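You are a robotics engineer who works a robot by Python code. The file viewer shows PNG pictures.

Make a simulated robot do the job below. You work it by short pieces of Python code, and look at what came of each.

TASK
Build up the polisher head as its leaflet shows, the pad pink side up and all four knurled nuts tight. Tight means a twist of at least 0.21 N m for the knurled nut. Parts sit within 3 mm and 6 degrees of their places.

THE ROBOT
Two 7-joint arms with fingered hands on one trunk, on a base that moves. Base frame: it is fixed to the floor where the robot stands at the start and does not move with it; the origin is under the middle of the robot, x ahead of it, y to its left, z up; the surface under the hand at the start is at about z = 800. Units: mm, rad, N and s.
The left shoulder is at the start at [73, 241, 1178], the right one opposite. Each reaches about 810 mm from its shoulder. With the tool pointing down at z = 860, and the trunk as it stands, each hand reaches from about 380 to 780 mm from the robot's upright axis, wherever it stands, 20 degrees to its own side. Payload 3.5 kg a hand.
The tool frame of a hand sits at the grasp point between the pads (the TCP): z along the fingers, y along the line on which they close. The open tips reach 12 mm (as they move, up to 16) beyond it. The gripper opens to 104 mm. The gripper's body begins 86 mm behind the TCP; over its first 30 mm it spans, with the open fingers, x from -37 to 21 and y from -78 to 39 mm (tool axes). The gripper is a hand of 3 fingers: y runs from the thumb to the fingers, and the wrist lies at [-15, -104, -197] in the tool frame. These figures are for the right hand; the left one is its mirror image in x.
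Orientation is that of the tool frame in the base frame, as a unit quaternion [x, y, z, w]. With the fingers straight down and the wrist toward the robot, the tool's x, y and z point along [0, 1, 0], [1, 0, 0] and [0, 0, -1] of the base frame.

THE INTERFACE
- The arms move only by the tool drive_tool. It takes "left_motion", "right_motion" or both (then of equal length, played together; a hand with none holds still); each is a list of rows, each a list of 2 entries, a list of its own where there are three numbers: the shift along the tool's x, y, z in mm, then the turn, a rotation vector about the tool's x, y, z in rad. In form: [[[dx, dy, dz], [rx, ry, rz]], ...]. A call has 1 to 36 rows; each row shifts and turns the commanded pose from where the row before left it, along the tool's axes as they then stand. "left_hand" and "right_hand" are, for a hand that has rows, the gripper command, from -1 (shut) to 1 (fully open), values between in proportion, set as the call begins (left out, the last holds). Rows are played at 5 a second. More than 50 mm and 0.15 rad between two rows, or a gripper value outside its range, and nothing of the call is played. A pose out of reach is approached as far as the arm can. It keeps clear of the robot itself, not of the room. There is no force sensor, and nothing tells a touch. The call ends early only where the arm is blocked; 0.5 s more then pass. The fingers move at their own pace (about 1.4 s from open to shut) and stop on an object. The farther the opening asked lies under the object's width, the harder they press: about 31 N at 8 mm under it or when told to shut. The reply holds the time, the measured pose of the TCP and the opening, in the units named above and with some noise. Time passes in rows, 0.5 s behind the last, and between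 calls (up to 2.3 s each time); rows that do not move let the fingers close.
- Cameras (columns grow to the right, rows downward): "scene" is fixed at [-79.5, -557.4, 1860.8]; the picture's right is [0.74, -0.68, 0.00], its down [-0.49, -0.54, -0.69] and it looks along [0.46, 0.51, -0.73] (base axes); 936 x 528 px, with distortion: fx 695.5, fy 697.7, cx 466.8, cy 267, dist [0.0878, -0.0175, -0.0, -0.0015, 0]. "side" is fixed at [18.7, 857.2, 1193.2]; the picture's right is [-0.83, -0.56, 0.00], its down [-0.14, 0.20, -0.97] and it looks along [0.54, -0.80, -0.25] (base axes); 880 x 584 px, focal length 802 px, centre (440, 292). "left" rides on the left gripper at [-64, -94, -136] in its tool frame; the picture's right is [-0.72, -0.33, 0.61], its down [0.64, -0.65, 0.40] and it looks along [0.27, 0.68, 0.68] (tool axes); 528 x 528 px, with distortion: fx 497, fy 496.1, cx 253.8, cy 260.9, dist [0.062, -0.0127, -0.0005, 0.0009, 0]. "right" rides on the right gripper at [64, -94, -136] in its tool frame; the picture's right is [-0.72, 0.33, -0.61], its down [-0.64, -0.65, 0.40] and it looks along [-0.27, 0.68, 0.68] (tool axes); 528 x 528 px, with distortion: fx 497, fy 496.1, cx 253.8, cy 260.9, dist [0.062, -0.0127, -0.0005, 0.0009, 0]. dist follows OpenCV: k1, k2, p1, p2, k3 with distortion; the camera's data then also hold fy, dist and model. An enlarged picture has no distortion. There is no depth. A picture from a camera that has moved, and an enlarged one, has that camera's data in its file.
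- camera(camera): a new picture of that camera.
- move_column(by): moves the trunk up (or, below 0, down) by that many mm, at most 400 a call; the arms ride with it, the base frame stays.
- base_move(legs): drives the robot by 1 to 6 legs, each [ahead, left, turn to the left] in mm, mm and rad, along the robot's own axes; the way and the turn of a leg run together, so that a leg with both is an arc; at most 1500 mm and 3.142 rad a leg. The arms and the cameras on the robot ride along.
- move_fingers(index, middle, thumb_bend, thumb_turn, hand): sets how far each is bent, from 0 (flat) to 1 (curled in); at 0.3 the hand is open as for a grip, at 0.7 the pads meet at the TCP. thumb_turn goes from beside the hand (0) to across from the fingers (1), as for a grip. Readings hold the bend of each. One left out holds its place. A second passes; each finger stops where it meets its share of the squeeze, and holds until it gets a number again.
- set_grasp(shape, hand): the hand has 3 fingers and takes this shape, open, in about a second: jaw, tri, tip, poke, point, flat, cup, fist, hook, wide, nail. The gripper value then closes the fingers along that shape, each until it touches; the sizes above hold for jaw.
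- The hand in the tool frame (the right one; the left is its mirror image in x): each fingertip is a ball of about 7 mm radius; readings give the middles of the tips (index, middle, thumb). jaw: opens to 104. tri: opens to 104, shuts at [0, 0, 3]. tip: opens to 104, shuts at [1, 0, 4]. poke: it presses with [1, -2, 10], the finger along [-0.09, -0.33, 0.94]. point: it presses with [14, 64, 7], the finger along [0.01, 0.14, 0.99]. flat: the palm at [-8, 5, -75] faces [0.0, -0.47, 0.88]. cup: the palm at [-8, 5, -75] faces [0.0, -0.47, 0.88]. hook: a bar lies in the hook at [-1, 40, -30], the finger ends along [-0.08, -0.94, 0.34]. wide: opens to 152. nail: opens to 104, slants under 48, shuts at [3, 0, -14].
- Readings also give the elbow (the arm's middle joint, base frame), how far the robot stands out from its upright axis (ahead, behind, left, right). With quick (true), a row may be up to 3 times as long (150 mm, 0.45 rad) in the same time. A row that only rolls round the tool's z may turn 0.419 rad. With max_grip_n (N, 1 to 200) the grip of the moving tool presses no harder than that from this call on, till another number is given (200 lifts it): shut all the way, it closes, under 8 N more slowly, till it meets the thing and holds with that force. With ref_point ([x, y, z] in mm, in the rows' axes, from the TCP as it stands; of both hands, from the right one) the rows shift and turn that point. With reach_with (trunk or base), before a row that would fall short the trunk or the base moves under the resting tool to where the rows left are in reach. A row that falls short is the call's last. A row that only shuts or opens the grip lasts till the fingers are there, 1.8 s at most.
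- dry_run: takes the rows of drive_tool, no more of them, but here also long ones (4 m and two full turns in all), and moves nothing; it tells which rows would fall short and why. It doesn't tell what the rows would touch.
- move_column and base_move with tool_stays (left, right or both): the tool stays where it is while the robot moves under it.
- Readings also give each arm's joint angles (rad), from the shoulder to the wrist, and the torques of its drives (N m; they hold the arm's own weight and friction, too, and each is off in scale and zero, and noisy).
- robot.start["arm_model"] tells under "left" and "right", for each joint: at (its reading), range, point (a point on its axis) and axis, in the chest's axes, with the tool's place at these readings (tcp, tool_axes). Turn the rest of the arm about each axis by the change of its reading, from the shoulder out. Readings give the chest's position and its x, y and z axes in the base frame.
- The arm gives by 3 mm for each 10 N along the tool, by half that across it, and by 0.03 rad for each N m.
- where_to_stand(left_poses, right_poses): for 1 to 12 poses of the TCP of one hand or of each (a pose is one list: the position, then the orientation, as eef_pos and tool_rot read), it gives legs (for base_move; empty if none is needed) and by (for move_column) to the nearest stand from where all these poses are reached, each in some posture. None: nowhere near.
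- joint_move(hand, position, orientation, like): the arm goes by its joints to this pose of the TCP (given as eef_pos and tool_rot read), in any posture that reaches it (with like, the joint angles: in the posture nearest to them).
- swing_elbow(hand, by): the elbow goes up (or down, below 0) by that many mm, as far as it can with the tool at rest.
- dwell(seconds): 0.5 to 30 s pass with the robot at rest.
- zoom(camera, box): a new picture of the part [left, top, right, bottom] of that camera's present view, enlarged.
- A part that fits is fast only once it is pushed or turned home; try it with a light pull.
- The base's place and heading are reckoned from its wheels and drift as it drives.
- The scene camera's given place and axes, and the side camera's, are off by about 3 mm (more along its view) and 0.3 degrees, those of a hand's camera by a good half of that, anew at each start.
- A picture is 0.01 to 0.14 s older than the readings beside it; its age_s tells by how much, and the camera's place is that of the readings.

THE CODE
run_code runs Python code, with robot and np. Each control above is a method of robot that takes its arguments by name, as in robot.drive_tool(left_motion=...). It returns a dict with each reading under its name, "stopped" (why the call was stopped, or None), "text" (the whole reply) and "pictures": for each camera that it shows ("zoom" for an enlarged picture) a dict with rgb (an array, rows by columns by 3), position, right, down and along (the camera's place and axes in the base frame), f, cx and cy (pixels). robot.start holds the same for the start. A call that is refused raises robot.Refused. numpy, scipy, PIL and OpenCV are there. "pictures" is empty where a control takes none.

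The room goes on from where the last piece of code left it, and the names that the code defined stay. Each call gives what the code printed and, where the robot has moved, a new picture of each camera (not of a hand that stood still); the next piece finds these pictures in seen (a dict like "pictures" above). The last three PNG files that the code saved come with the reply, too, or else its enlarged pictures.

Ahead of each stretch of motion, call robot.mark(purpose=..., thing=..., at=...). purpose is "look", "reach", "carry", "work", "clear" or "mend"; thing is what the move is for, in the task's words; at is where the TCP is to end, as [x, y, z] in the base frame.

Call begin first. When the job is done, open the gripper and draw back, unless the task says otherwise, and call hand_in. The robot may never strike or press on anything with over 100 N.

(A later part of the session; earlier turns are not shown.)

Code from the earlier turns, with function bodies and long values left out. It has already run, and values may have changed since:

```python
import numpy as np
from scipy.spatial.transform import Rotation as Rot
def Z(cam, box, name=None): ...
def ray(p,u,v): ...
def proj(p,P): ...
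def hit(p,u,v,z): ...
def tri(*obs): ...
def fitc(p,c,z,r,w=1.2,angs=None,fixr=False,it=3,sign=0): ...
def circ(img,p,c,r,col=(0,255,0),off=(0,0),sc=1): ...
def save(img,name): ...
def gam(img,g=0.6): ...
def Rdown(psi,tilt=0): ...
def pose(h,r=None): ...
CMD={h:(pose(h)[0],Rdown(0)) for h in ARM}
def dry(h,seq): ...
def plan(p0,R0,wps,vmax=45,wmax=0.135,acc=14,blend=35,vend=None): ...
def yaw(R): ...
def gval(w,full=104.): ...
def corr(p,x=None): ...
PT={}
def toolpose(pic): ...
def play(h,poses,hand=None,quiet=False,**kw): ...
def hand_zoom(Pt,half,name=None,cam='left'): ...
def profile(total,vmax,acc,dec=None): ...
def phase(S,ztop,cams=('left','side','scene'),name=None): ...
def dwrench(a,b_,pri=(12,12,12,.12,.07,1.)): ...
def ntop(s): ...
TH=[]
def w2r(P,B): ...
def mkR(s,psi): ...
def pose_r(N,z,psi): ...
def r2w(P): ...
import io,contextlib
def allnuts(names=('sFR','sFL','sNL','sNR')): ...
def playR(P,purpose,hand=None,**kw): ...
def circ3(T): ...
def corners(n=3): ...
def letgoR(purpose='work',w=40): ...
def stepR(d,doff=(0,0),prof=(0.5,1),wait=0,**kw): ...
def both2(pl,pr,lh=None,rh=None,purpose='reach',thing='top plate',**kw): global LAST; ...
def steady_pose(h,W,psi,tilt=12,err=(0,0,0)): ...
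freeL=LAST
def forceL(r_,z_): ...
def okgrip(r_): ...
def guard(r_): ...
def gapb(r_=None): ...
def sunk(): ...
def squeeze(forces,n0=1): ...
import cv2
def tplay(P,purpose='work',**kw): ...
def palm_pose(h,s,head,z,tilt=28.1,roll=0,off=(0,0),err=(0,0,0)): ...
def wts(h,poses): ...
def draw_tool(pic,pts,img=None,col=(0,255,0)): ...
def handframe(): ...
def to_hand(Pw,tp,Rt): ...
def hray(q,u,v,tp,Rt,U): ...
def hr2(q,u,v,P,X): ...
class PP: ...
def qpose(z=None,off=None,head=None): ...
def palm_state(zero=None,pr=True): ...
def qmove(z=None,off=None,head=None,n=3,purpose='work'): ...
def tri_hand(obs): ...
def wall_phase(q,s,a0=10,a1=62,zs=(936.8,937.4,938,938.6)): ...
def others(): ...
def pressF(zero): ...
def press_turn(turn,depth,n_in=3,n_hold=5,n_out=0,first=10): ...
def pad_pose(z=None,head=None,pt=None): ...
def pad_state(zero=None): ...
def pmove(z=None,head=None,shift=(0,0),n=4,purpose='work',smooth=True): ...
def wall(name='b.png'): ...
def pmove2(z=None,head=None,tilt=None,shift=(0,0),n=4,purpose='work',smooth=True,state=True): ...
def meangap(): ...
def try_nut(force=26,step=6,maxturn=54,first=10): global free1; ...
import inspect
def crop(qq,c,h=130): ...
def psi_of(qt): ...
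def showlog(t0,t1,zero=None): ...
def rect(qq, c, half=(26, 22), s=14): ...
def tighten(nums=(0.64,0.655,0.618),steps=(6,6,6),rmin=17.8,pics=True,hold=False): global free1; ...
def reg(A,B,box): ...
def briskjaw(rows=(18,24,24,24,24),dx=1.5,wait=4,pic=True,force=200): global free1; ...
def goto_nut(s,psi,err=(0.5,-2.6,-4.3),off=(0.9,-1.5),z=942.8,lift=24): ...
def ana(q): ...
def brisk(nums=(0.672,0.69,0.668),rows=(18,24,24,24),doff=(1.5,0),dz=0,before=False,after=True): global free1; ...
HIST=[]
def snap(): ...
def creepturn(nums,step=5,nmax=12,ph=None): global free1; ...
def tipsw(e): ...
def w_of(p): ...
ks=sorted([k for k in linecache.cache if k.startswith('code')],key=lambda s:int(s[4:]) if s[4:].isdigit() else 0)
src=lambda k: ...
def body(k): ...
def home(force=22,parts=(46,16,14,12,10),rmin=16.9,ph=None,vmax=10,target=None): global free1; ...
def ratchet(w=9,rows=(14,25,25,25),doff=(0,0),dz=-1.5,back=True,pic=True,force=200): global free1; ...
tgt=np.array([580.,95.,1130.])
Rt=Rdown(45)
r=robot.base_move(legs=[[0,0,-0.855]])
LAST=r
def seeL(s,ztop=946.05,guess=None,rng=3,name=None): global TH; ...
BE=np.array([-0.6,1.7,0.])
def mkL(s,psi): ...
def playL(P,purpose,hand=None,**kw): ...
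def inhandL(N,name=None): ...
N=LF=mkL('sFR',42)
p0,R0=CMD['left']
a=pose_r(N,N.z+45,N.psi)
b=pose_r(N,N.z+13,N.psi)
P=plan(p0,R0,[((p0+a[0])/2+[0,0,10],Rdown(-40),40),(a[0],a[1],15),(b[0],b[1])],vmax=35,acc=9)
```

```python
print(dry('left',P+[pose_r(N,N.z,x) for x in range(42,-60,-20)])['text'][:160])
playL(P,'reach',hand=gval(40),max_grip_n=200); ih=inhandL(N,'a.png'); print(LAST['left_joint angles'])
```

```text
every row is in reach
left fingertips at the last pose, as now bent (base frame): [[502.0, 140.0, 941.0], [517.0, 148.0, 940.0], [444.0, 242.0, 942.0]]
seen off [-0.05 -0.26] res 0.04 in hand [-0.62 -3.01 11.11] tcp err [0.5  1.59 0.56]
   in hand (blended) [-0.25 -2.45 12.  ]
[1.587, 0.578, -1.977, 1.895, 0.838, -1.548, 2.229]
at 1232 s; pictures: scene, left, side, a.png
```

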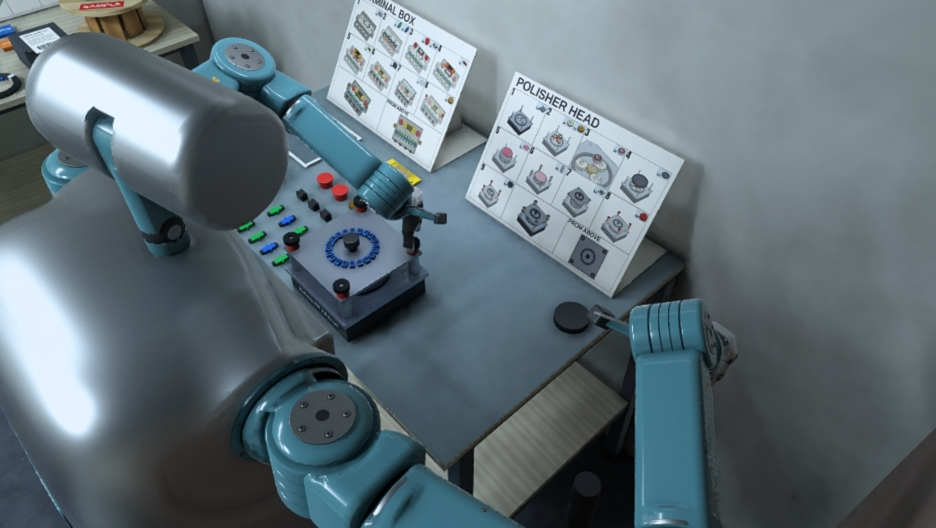

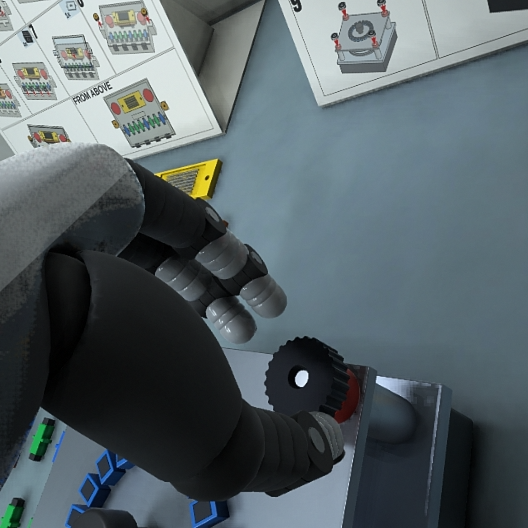

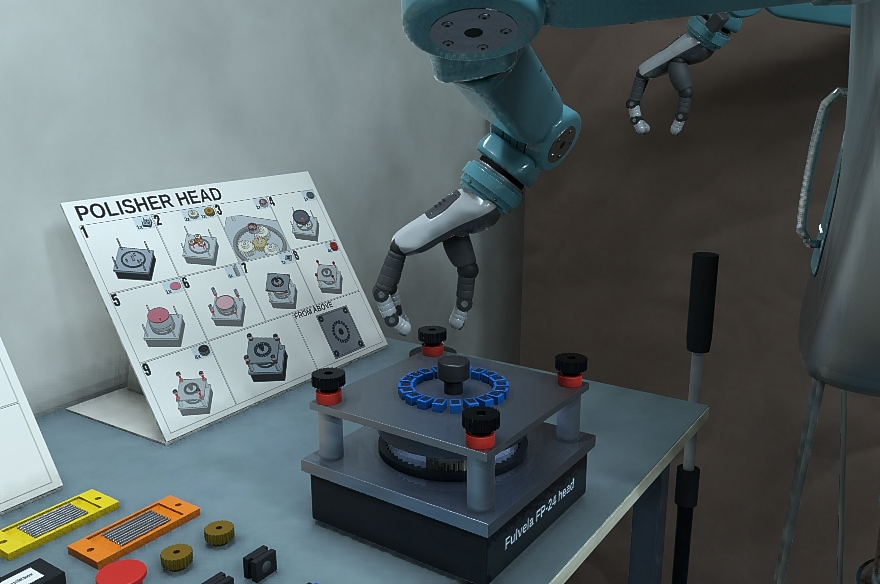

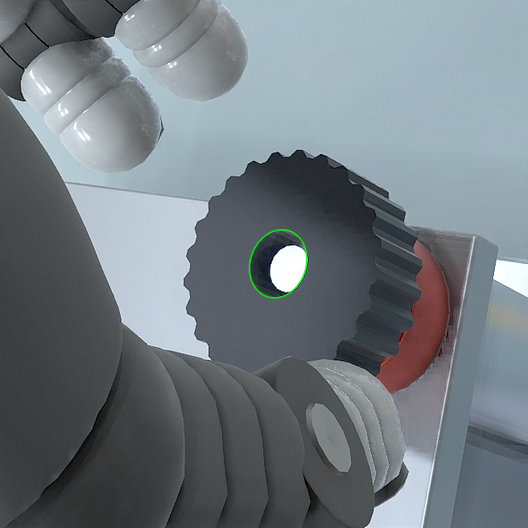

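```python
N.off=np.array([1.2,-0.6]); R=CMD['left'][1]
cur=R.T@(np.r_[N.Sr,946.05]-CMD['left'][0]); e=R@(cur-ih); N.err={42:e}; N.z=946.05-2.7; print('err',e.round(2))
playL([pose_r(N,N.z+h,N.psi) for h in (9,4,1,0)],'reach'); ih=inhandL(N); g0=ana(snap()); print(g0)
def stateL():
    with contextlib.redirect_stdout(io.StringIO()): w=dwrench(LAST,freeL)
    c_,r_=circ3(LAST['left_fingertips']); print(LAST['clock'],'psi',N.psi,LAST['left_fingertips'],'w',LAST['left_gripper_width'],'| F',w[:3].round(0),'Mz %.2f'%w[5],c_,r_); return w,c_,r_
def openL(w=40): playL([CMD['left']],'work',hand=gval(w),max_grip_n=200)
def minisL(force=18,steps=(8,)*8,ph=None,rmin=16.6,hand=-1):
    global freeL
    freeL=LAST; S_=[]; tot=0; idle=0
    playL([pose_r(N,N.z,N.psi)]*3,'work',hand=hand,max_grip_n=force); w,c_,r_=stateL()
    for d in (0,)+tuple(steps):
        if d: playL([pose_r(N,N.z,N.psi-d*t) for t in (.3,.75,1)],'work'); N.psi-=d; w,c_,r_=stateL()
        if r_<rmin or abs(c_[0]-2)>5 or w[2]>14: print('   grip gave'); break
        S_.append(snap()); a=ana(S_[-1]); g=(ph-a[1]+4)%15-4; tot+=g; ph=a[1]; print('       ',tuple(map(float,a)),'step %.1f gain %.1f'%(g,tot))
        idle=idle+1 if (g<0.7 and d) else 0
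        if idle>=3: break
    if LAST['left_fingertips'][2][1]>-7:
        p0,R0=CMD['left']; playL([(p0+[0,0,h],R0) for h in (6,15,24)],'mend'); print('   thumb off, lifted')
    openL(); S_.append(snap()); a=ana(S_[-1]); print('released',tuple(map(float,a))); HIST.append((N.name,LAST['clock'],S_)); return S_
if abs(ih[0]-1.2)<1.2 and abs(ih[2]+2.7)<1.5:
    S_=minisL(ph=g0[1])
    c=np.r_[N.S[:2],935.]; save(np.vstack([np.hstack([gam(rect(v,c,(26,18),7),.6) for v in (S_+[S_[-1]]*12)[i:i+4]]) for i in range(0,len(S_),4)]),'a.png')
```

```text
err [-0.13  2.91  1.45]
seen off [-0.31 -1.42] res 0.03 in hand [ 1.39 -1.26 -4.45] tcp err [ 0.7   0.04 -0.31]
   in hand (blended) [ 2.02 -0.33 -3.  ]
(np.float64(-0.092), 9.4, np.float64(0.08))
1235.2 psi 42 [[-6.6, 12.2, 4.9], [12.4, 7.6, 6.0], [1.9, -20.8, 4.1]] w 7.8 | F [-7. -5.  9.] Mz -0.05 [-0.4 -3.8] 17.2
        (-0.128, 9.4, 0.03) step 0.0 gain 0.0
STOPPED clock: 1236.5
left_eef_pos: [477.9, 193.1, 954.3]
left_tool_rot: [0.413, 0.911, 0.007, 0.0]
left_gripper_width: 0.2
left_shape: jaw
left_bend: [0.75, 0.74, 0.74, 1.0]
left_fingertips: [[-5.1, -6.4, -1.0], [11.4, -4.2, -1.1], [2.1, 8.2, -5.3]]
left_joint angles: [1.574, 0.576, -1.983, 1.904, 0.812, -1.555, 2.227]
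left_joint torques: [9.46, 0.37, 1.38, 0.45, 0.38, 0.52, 0.05]
left_elbow: [315.1, 379.4, 1262.5]
right_eef_pos: [446.9, -385.5, 1131.1]
right_tool_rot: [0.738, 0.675, -0.001, 0.0]
right_gripper_width: 39.3
right_shape: jaw
right_bend: [0.55, 0.55, 0.55, 1.0]
right_fingertips: [[6.3, 27.2, 5.1], [-10.9, 27.1, 3.9], [0.1, -27.7, 2.8]]
right_joint angles: [1.56, 1.436, -1.353, 2.11, 1.18, -1.23, 0.805]
right_joint torques: [5.86, 0.98, 8.76, 1.44, -0.44, 0.41, 0.01]
right_elbow: [105.1, -537.8, 1291.7]
left joints allow a turn about the tool's z of: [1.396, -1.222]
trunk travel left (down, up): [-388.0, 366.0]
robot x, y, heading: [1.3, -1.0, -0.008]
stands out: [517.0, 240.0, 451.0, 602.0]
chest position: [24.6, -2.1, 1293.2]
chest axes: [[0.9976, -0.0108, -0.0683], [0.0108, 0.9999, 0.0006], [0.0683, -0.0014, 0.9977]]
stopped in row 2 (left hand): the arm was blocked; the commanded pose is now the measured one
left t 1236.5 pos [477.9 193.1 954.3] err [-0.66  3.29 12.4 ] yaw 41.2 roterr(mrad) [ 12.4  -6.6 126.1] w 0.2 stopped stopped in row 2 (left hand): the arm was blocked; the commanded pose is now the measured one
   q [1.574, 0.576, -1.983, 1.904, 0.812, -1.555, 2.227] tq [9.46, 0.37, 1.38, 0.45, 0.38, 0.52, 0.05] tips [[-5.1, -6.4, -1.0], [11.4, -4.2, -1.1], [2.1, 8.2, -5.3]] chest [24.6, -2.1, 1293.2]
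Traceback (most recent call last):
  File "code415", line 7, in playL
    robot.mark(purpose=purpose,thing='knurled nut',at=r2w(P[-1][0]).tolist()); return play('left',P,hand,quiet=True,**kw)
                                                                                      ~~~~^^^^^^^^^^^^^^^^^^^^^^^^^^^^^^^
  File "code25", line 15, in play
    r=_play(h,poses,hand,quiet,**kw)
  File "code129", line 4, in _play
    r=_play0(h,poses,hand,quiet,**kw); LOG.append({**{k:v for k,v in r.items() if k not in('pictures','text')},'cmd':CMD[h],'hand':hand}); return r
  File "code17", line 44, in play
    print('STOPPED',r['text']); report(h); raise RuntimeError('stopped')
                                           ^^^^^^^^^^^^^^^^^^^^^^^^^^^^^
RuntimeError: stopped
at 1237 s; pictures: scene, left, side, 4609_zoom.png, 4610_zoom.png, 4613_zoom.png
```

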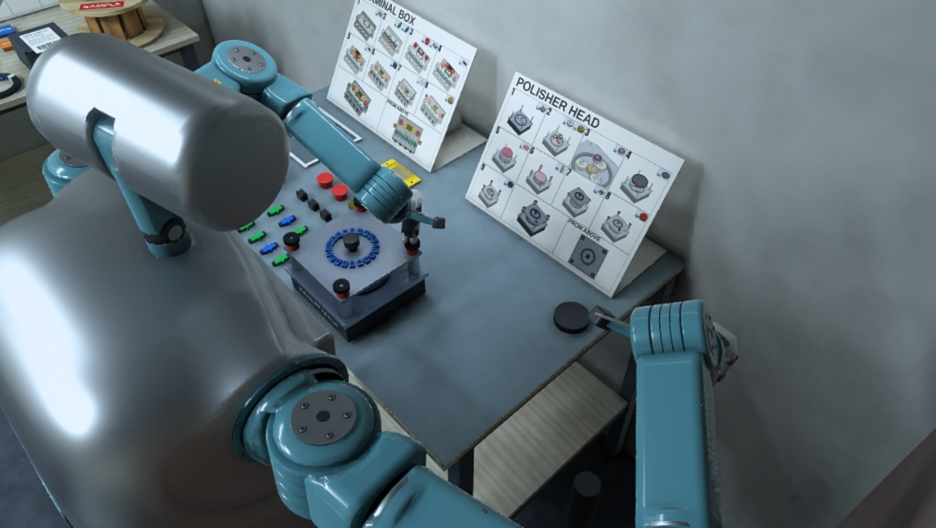

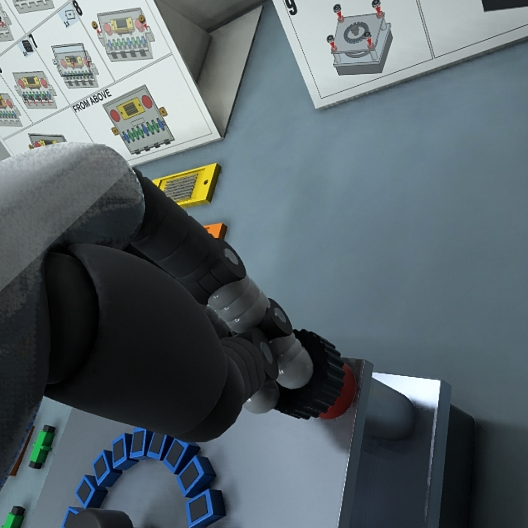

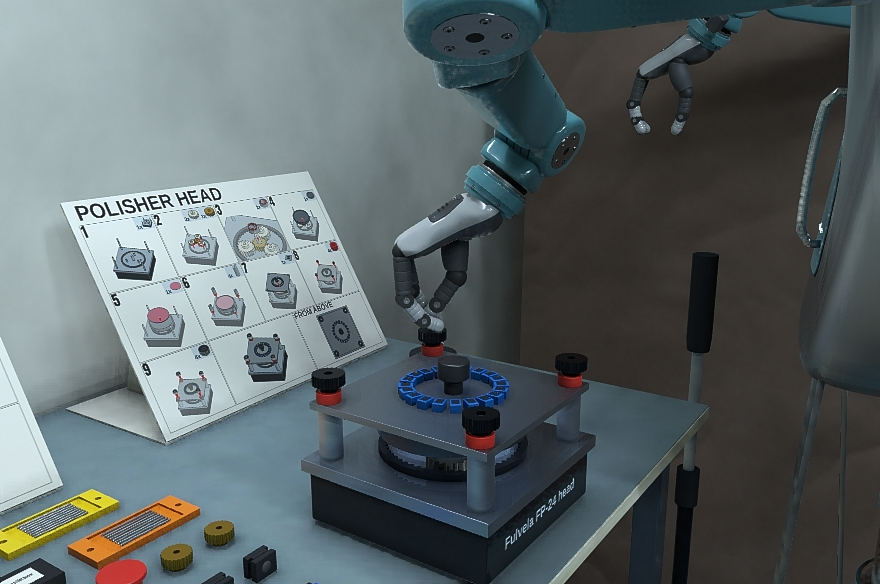

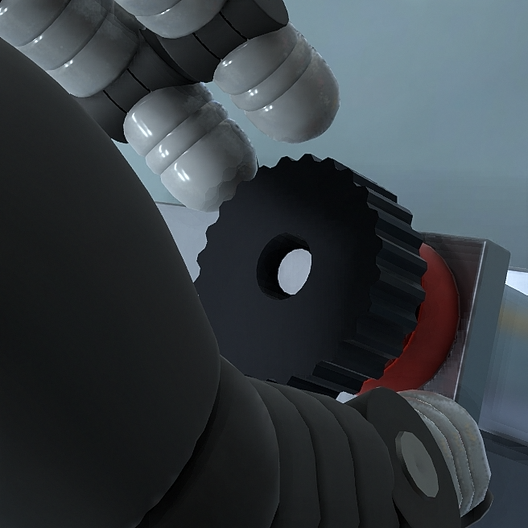

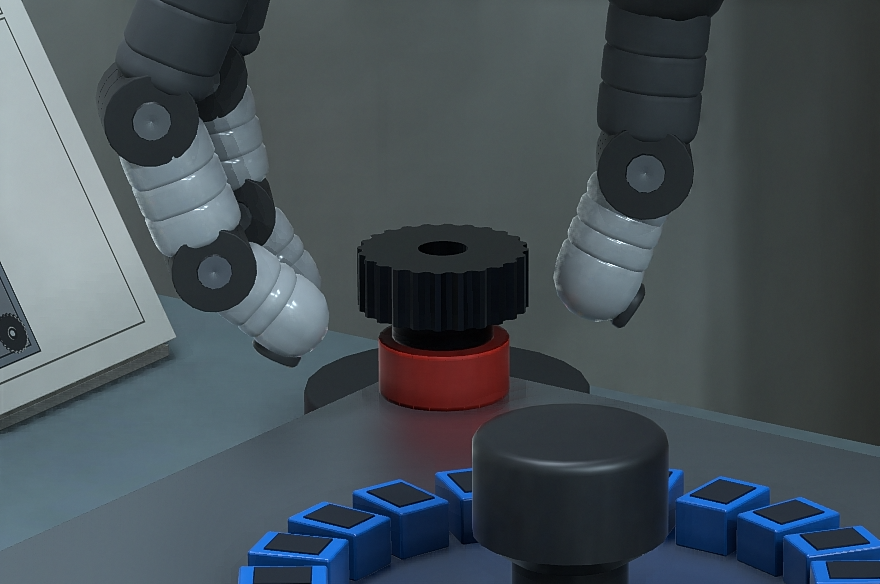

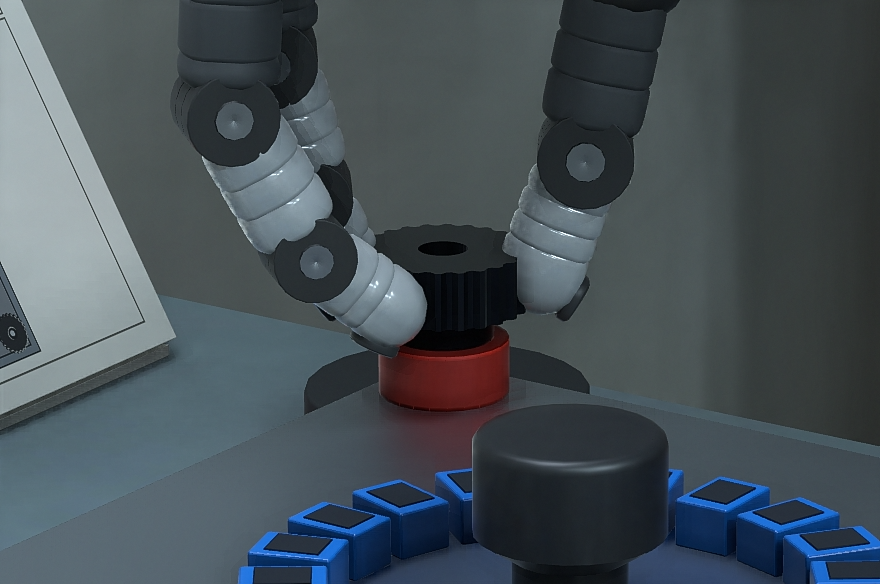

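```python
CMD['left']=pose('left'); p0,R0=CMD['left']; N.psi=41.2; Rt=Rdown(41.2)
playL([(p0+[0,0,5],R0),(p0+[0,0,11],Rt),(p0+[0,0,14],Rt)],'mend'); playL([CMD['left']],'mend',hand=gval(40),max_grip_n=200)
print(LAST['left_fingertips'],pose('left')[0]-CMD['left'][0]); a=allnuts()
ims=[]
for s_ in ('sFR','sFL','sNL','sNR'):
    ims.append(gam(rect(corr(hand_zoom(np.r_[PT[s_][:2],915],40,None,'side')),np.r_[PT[s_][:2],912.],(28,40),6),.6))
save(np.hstack(ims),'a.png')
```

```text
[[-6.3, 27.1, 3.8], [11.7, 27.3, 4.0], [-0.2, -27.8, 2.7]] [-1.7  2.  -5.2]
1241.4 {'sFR': (np.float64(-0.095), (4.6, 0.077)), 'sFL': (np.float64(-0.011), (7.7, 0.147)), 'sNL': (np.float64(-0.043), (14.7, 0.148)), 'sNR': (np.float64(-0.15), (10.2, 0.12))}
at 1241 s; pictures: scene, left, side, a.png
```

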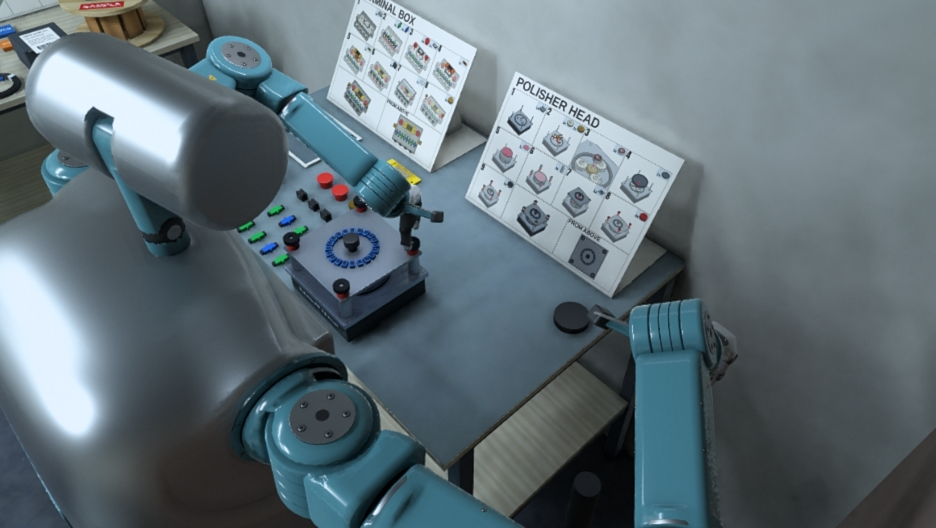

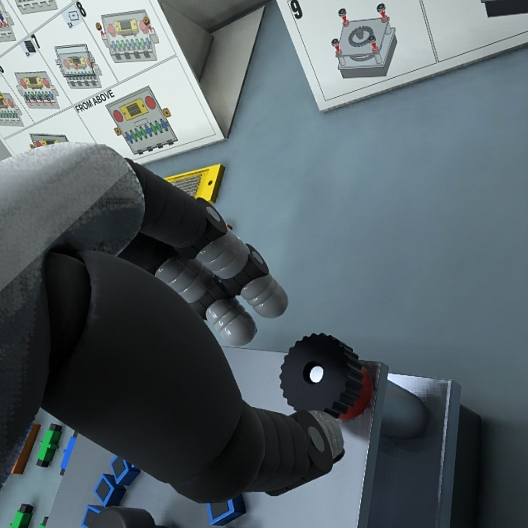

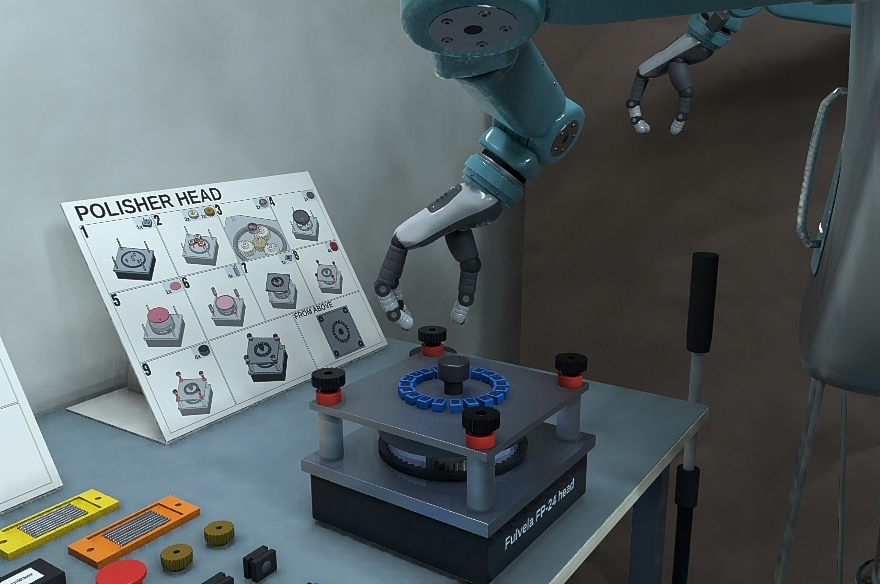

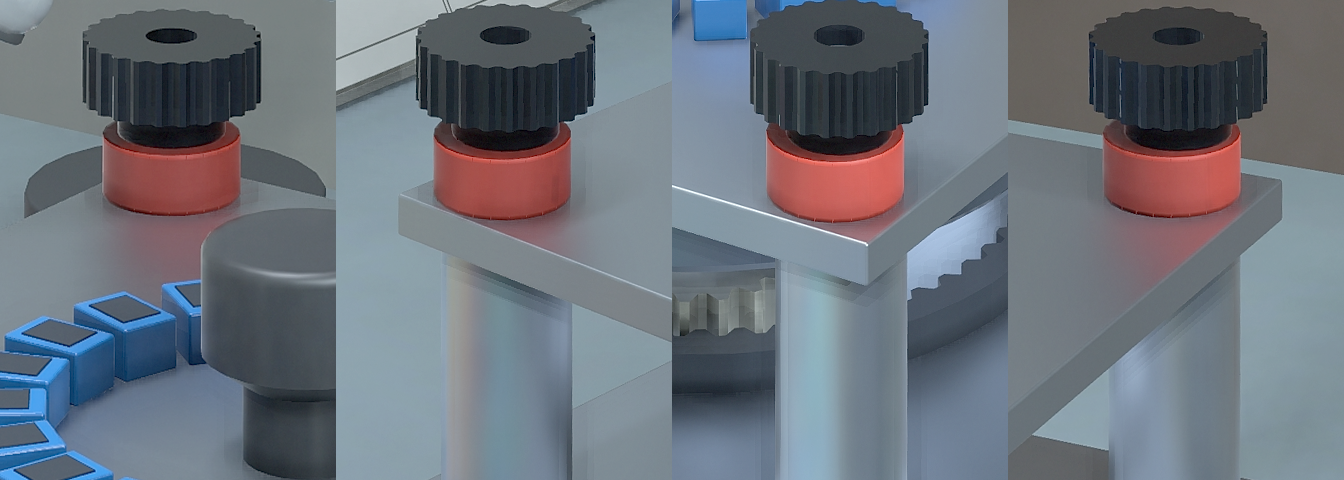

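```python
CMD['left']=pose('left')
def centreL(N,want=(1.6,-0.6,-2.7),heights=None):
    ih=inhandL(N); R=CMD['left'][1]; cur=R.T@(np.r_[N.Sr,946.05]-CMD['left'][0]); e=R@(cur-ih); N.err={N.psi:e}; N.off=np.array(want[:2]); N.z=946.05+want[2]; print('   err',e.round(2))
    H=ih[2]-want[2]; hs=[H*t for t in ((.75,.45,.2,.05,0) if H>12 else (.6,.25,.05,0))]
    playL([pose_r(N,N.z+h,N.psi) for h in hs],'reach'); return inhandL(N)
N.psi=41.2; ih=centreL(N,want=(1.6,-0.6,-3.2))
if abs(ih[0]-1.6)<1.5 and abs(ih[2]+3.2)<1.6:
    freeL=LAST; P=[pose_r(N,N.z,N.psi)]*2+[pose_r(N,N.z,N.psi+x) for x in profile(44,11,4)]
    playL(P,'mend',hand=gval(18),max_grip_n=9); N.psi+=44; stateL(); openL()
    print(phase(N.S,946.1,cams=('left',)))
```

```text
seen off [-0.65 -0.8 ] res 0.05 in hand [-3.72 -1.19 18.09] tcp err [-0.59 -0.73  1.05]
   in hand (blended) [-3.21 -0.42 19.29]
   err [-0.69  0.96  2.25]
seen off [-1.78 -2.48] res 0.04 in hand [ 0.21 -1.71 -6.38] tcp err [-2.04 -1.47 -0.93]
   in hand (blended) [ 1.12 -0.35 -4.25]
1245.7 psi 85.2 [[-5.8, 16.6, 3.9], [11.1, 16.0, 3.7], [1.9, -19.1, 2.7]] w 18.8 | F [-3.  0.  2.] Mz 0.08 [ 2.1 -0.4] 18.7
{'ih': [1.0, -2.4, -6.6], 'left': (6.6, 0.145)}
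at 1247 s; pictures: scene, left, side, 4651_zoom.png, 4657_zoom.png, 4659_zoom.png
```

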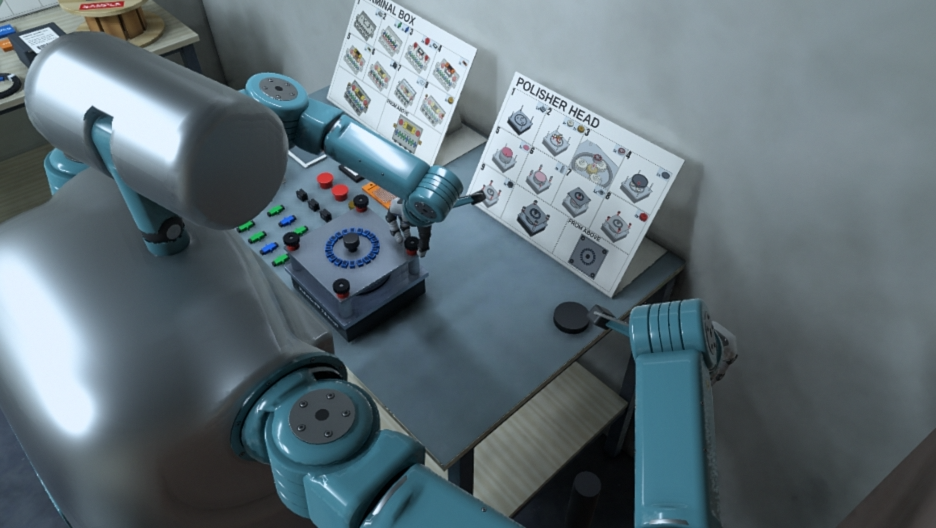

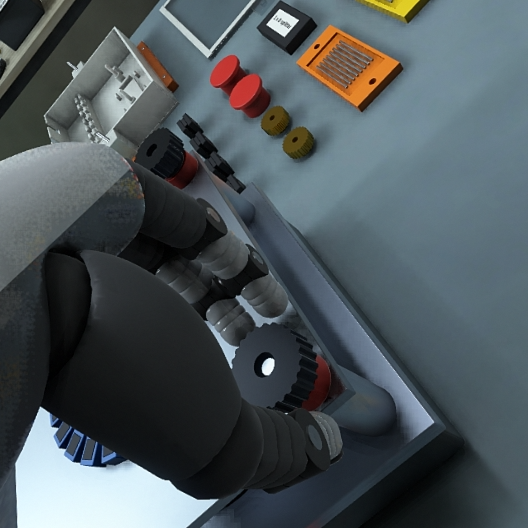

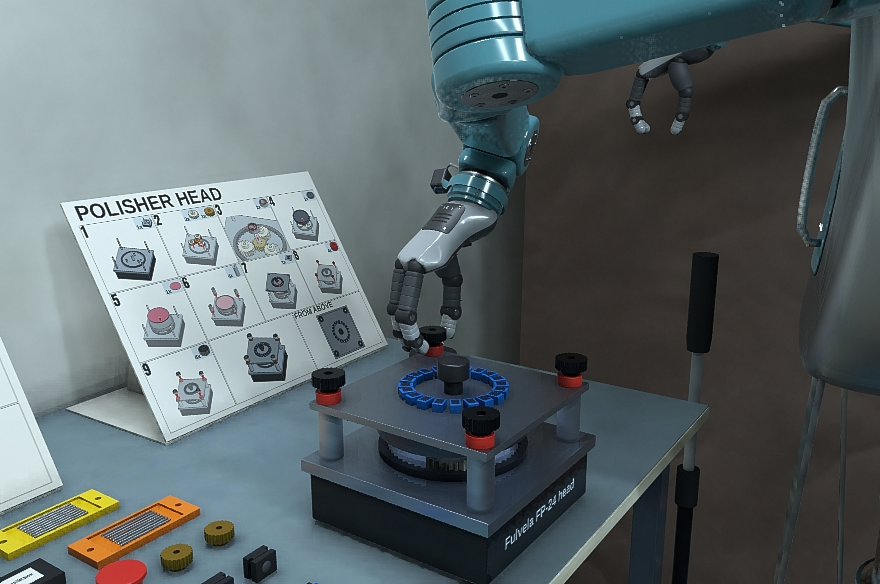

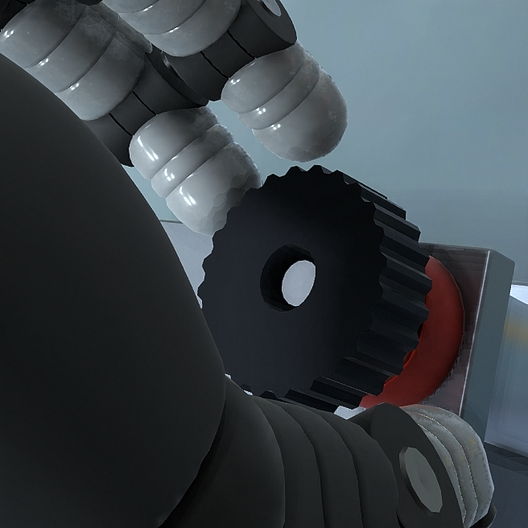

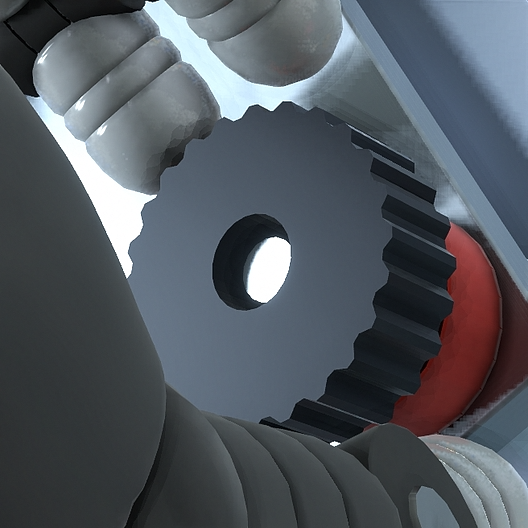

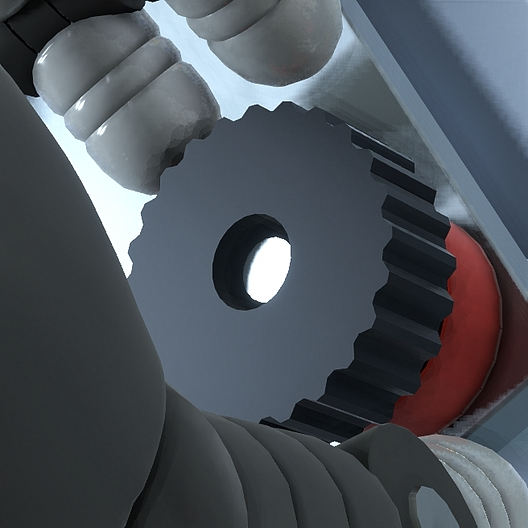

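```python
def gotoL(s,psi,err):
    M=mkL(s,psi); M.err={psi:np.array(err,float)}; p0,R0=CMD['left']; a=pose_r(M,M.z+26,psi); b=pose_r(M,M.z+13,psi); wps=[]
    if p0[2]<a[0][2]-6: wps.append((np.r_[p0[:2],a[0][2]],R0,8))
    playL(plan(p0,R0,wps+[(a[0],a[1],6),(b[0],b[1])],vmax=28,acc=7),'reach'); return M
N=LL=gotoL('sFL',45,(-0.7,1.0,0.8)); a=allnuts(); save(gam(snap()['rgb'][100:420],.7),'a.png')
```

```text
1249.5 {'sFR': (np.float64(-0.095), (6.8, 0.084)), 'sFL': (np.float64(-0.009), (8.4, 0.142)), 'sNL': (np.float64(-0.043), (14.8, 0.166)), 'sNR': (np.float64(-0.147), (10.2, 0.133))}
at 1250 s; pictures: scene, left, side, a.png
```

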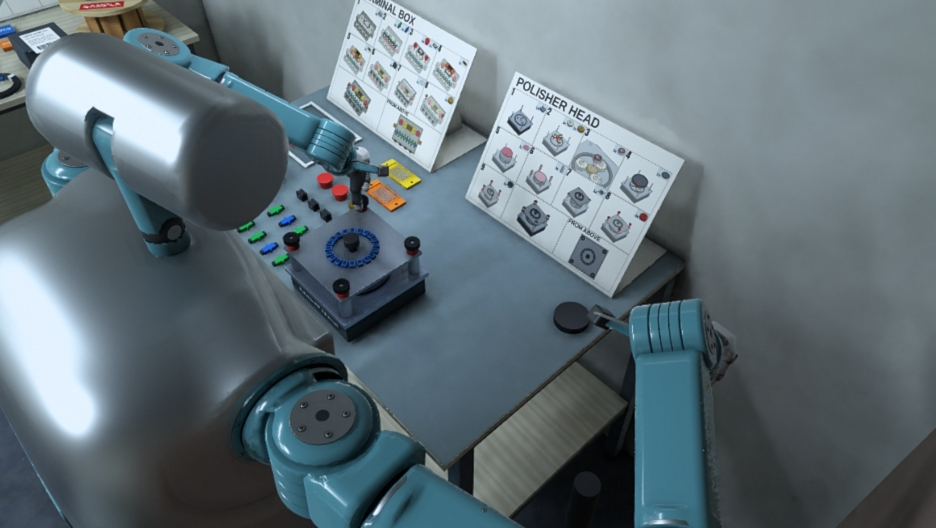

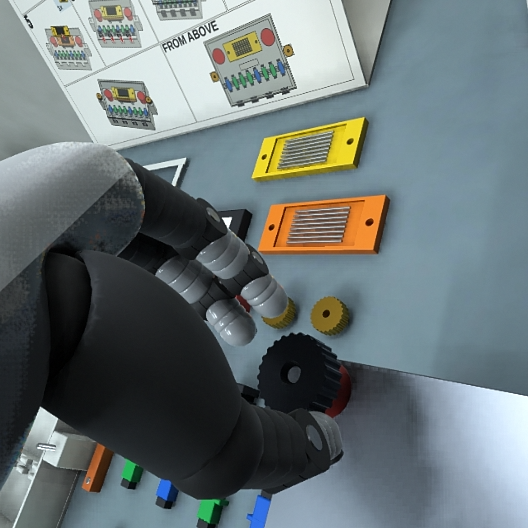

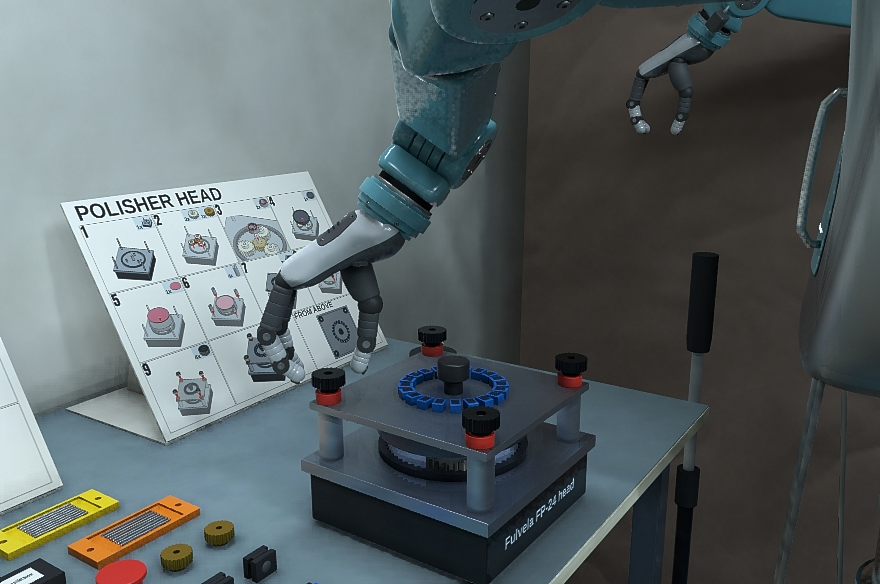

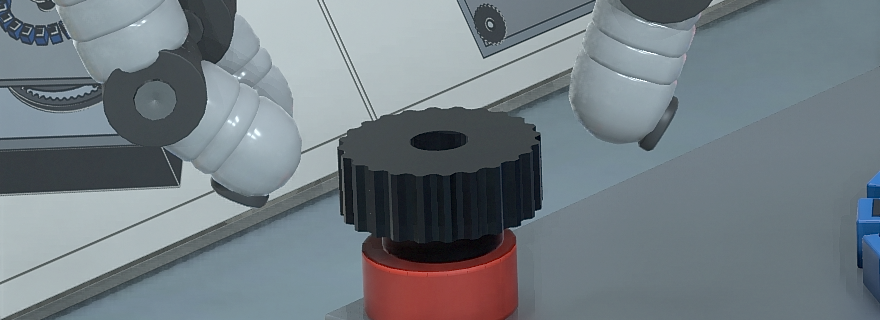

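```python
KN=np.array([399.,272.,940.])
def qp(p,R): return list(map(float,p))+list(Rot.from_matrix(R).as_quat())
FLp=np.r_[w2r(ntop('sFL'),BE)[:2],944.]
for ps in (45,90,135,-45):
    r=robot.where_to_stand(right_poses=[qp(KN,Rdown(ps))]); r2=robot.where_to_stand(right_poses=[qp(KN,Rdown(ps))],left_poses=[qp(FLp,Rdown(x)) for x in (-10,-80)])
    print('knob',ps,r.get('legs'),r.get('by'),'| both',r2.get('legs'),r2.get('by'))
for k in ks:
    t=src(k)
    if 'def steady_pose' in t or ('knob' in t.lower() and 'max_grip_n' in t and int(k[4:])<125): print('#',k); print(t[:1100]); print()
```

```text
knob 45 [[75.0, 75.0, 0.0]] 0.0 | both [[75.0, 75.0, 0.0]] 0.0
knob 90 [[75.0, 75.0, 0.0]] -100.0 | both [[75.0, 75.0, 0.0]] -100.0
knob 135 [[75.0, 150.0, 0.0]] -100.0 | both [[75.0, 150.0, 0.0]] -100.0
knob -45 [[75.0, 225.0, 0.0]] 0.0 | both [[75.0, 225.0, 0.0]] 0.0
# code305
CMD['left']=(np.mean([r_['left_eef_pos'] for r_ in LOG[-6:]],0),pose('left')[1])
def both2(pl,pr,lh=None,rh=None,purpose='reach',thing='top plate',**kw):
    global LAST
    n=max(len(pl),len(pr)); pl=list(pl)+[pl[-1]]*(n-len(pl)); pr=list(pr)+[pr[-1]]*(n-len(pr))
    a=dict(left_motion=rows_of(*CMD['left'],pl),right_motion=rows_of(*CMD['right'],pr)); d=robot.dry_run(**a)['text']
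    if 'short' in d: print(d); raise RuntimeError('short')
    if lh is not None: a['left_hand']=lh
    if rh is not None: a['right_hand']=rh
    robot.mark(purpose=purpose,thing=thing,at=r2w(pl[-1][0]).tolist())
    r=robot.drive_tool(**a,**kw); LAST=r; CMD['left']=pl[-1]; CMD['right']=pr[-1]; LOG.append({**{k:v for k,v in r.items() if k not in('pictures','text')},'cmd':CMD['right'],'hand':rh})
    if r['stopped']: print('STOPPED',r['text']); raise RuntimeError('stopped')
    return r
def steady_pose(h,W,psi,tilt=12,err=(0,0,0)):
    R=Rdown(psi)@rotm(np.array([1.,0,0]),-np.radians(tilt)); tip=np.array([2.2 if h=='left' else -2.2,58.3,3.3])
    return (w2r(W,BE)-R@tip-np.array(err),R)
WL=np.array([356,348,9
at 1250 s; pictures: scene, side
```

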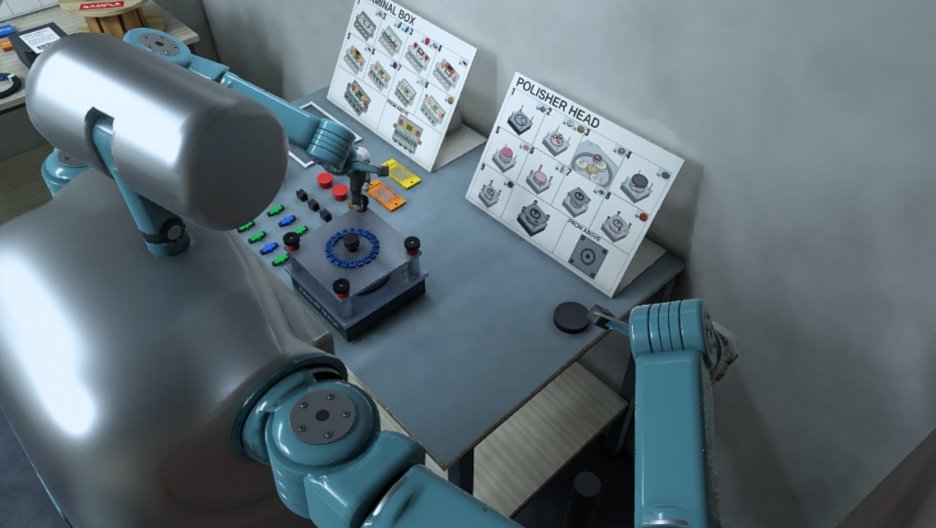

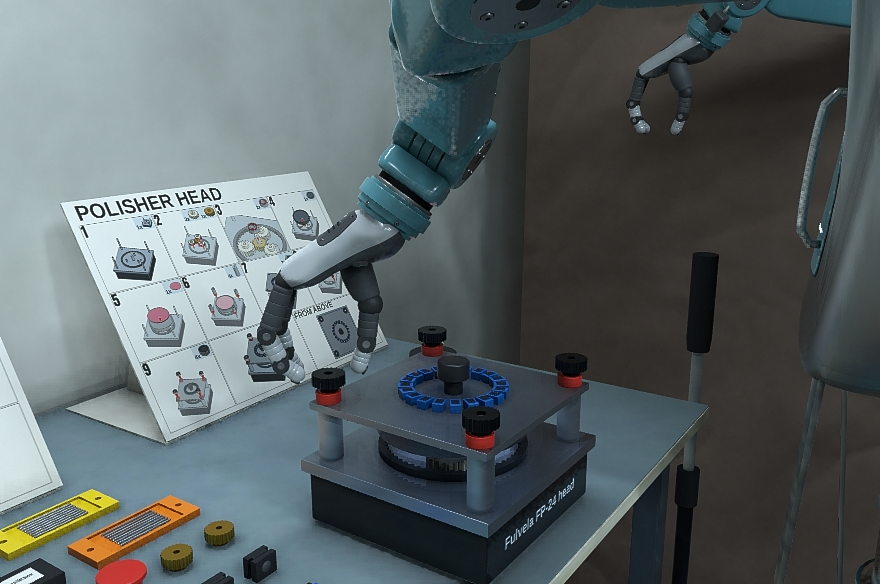

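```python
def Redge(az,pitch):
    a,p=np.radians(az),np.radians(pitch); z=np.array([np.cos(a)*np.cos(p),np.sin(a)*np.cos(p),-np.sin(p)]); x=np.array([np.sin(a),-np.cos(a),0]); return np.c_[x,np.cross(z,x),z]
def edge_pose(W,az=80,pitch=15,tip=(-2.5,27.2,4.)):
    R=Redge(az,pitch); return (w2r(W,BE)-R@np.array(tip),R)
CMD['right']=pose('right'); p0,R0=CMD['right']
for az,pit in ((80,15),(65,15),(90,15),(80,30)):
    a=edge_pose([399,100,925],az,pit); b=edge_pose([399,150,899],az,pit)
    P=plan(p0,R0,[(a[0],a[1],30),(b[0],b[1])],vmax=42,acc=10)
    t=dry('right',P+[edge_pose([x,189,901],az,pit) for x in (399,345,452)])['text']; print(az,pit,len(P),t[:260].replace('\n',' | '))
print({k:np.round(v,1) for k,v in PT.items() if k[0]=='s' or 'plate' in k.lower() or 'base' in k.lower()}); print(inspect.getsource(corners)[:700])
save(gam(Z('scene',[270,180,450,340])['rgb'],.7),'a.png')
```

```text
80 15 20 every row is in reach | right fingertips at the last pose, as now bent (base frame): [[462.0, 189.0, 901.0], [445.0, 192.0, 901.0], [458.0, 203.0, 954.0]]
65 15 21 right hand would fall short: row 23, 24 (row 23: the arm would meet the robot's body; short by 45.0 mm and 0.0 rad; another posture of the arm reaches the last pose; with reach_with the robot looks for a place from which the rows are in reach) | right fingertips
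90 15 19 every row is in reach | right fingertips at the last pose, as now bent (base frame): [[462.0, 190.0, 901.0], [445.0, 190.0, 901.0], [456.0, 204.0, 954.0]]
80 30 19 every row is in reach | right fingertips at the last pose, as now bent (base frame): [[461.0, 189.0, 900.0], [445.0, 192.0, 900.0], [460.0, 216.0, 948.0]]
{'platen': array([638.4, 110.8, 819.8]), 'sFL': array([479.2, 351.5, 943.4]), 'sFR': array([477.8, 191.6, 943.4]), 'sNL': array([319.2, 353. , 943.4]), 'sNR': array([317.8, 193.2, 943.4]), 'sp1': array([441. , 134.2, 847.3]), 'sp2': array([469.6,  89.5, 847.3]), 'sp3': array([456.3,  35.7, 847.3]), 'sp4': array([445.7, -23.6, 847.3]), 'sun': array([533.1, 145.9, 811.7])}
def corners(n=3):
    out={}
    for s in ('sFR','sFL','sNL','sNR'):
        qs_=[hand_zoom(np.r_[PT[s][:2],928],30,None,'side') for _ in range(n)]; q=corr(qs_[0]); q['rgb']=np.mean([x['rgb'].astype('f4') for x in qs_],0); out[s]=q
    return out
at 1250 s; pictures: scene, side, a.png
```

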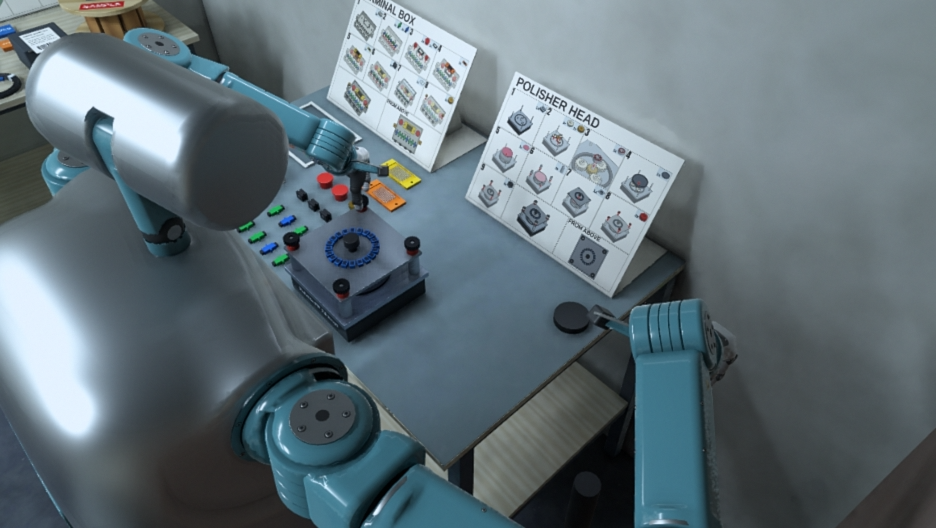

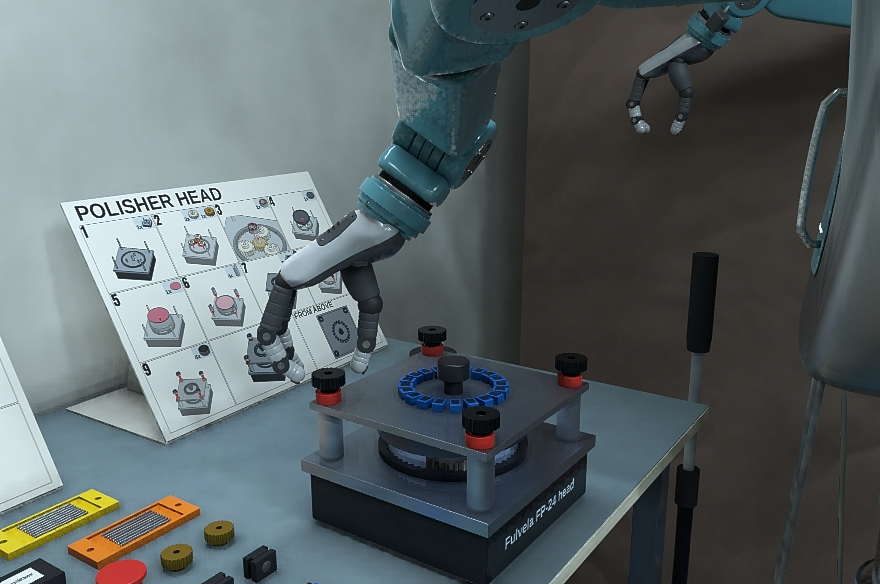

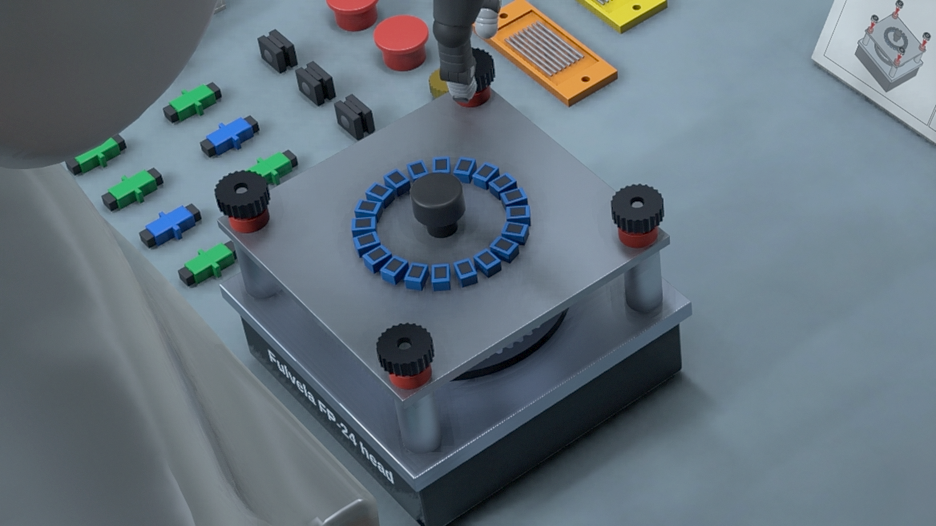

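```python
qa=corr(Z('scene',[270,180,450,340])); qb=corr(Z('side',[500,350,632,470],'b.png'))
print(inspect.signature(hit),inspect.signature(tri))
def onz(q,u,v,z): o,d=ray(q,u,v); return o+d*(z-o[2])/d[2]
print('plate corners',onz(qa,400,400,920.2).round(1),onz(qa,669,237,920.2).round(1))
for z in (860,865,870,875): print(z,'flange',onz(qa,417,478,z).round(1),onz(qa,691,303,z).round(1), 'proj side',np.round(proj(qb,onz(qa,417,478,z))))
print(np.round(proj(qb,np.array([304.8,180,920.2]))),np.round(proj(qb,np.array([304.8,180,913.]))))
```

```text
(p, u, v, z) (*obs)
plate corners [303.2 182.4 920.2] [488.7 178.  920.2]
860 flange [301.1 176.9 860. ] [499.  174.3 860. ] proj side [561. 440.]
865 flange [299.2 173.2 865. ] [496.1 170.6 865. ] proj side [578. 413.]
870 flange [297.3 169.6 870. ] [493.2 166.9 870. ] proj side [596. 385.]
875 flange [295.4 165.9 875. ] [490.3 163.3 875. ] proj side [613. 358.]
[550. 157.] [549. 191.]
at 1250 s; pictures: b.png
```

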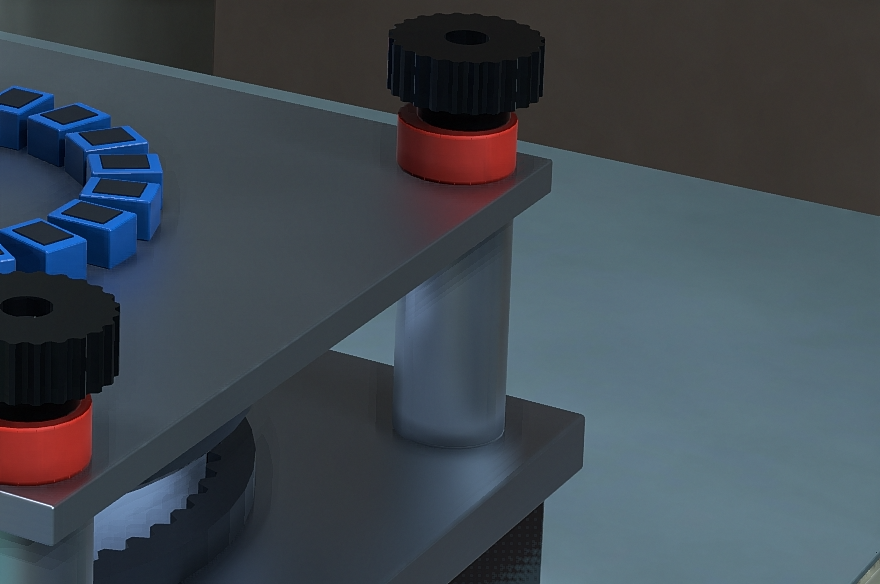

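```python
def playE(P,purpose,hand=None,**kw):
    d=dry('right',P)['text']
    if 'short' in d: print(d); raise RuntimeError('short')
    robot.mark(purpose=purpose,thing='top plate',at=r2w(P[-1][0]).tolist()); return play('right',P,hand,quiet=True,**kw)
AZ=88
a=edge_pose([399,100,925],AZ); b=edge_pose([399,158,899],AZ); p0,R0=CMD['right']
playE(plan(p0,R0,[(a[0],a[1],30),(b[0],b[1])],vmax=42,acc=10,vend=7),'reach')
print(tipsw(LAST).round(1),LAST['right_elbow'],pose('right')[0]-CMD['right'][0])
qa=corr(hand_zoom(np.array([399,170,905.]),55,None,'scene')); img=gam(qa['rgb'],.7).copy()
for x in tipsw(LAST):
    x=r2w(x); u,v=proj(qa,x); d=(x-qa['position'])@qa['along']; cv2.circle(img,(int(u),int(v)),int(7*qa['f']/d),(0,255,0),1)
save(img,'a.png')
```

```text
[[410.3 161.3 898.5]
 [393.1 160.7 898.9]
 [404.3 173.3 952.2]] [277.2, -259.6, 1104.0] [ 2.99  0.71 -0.21]
at 1254 s; pictures: scene, right, side, a.png
```

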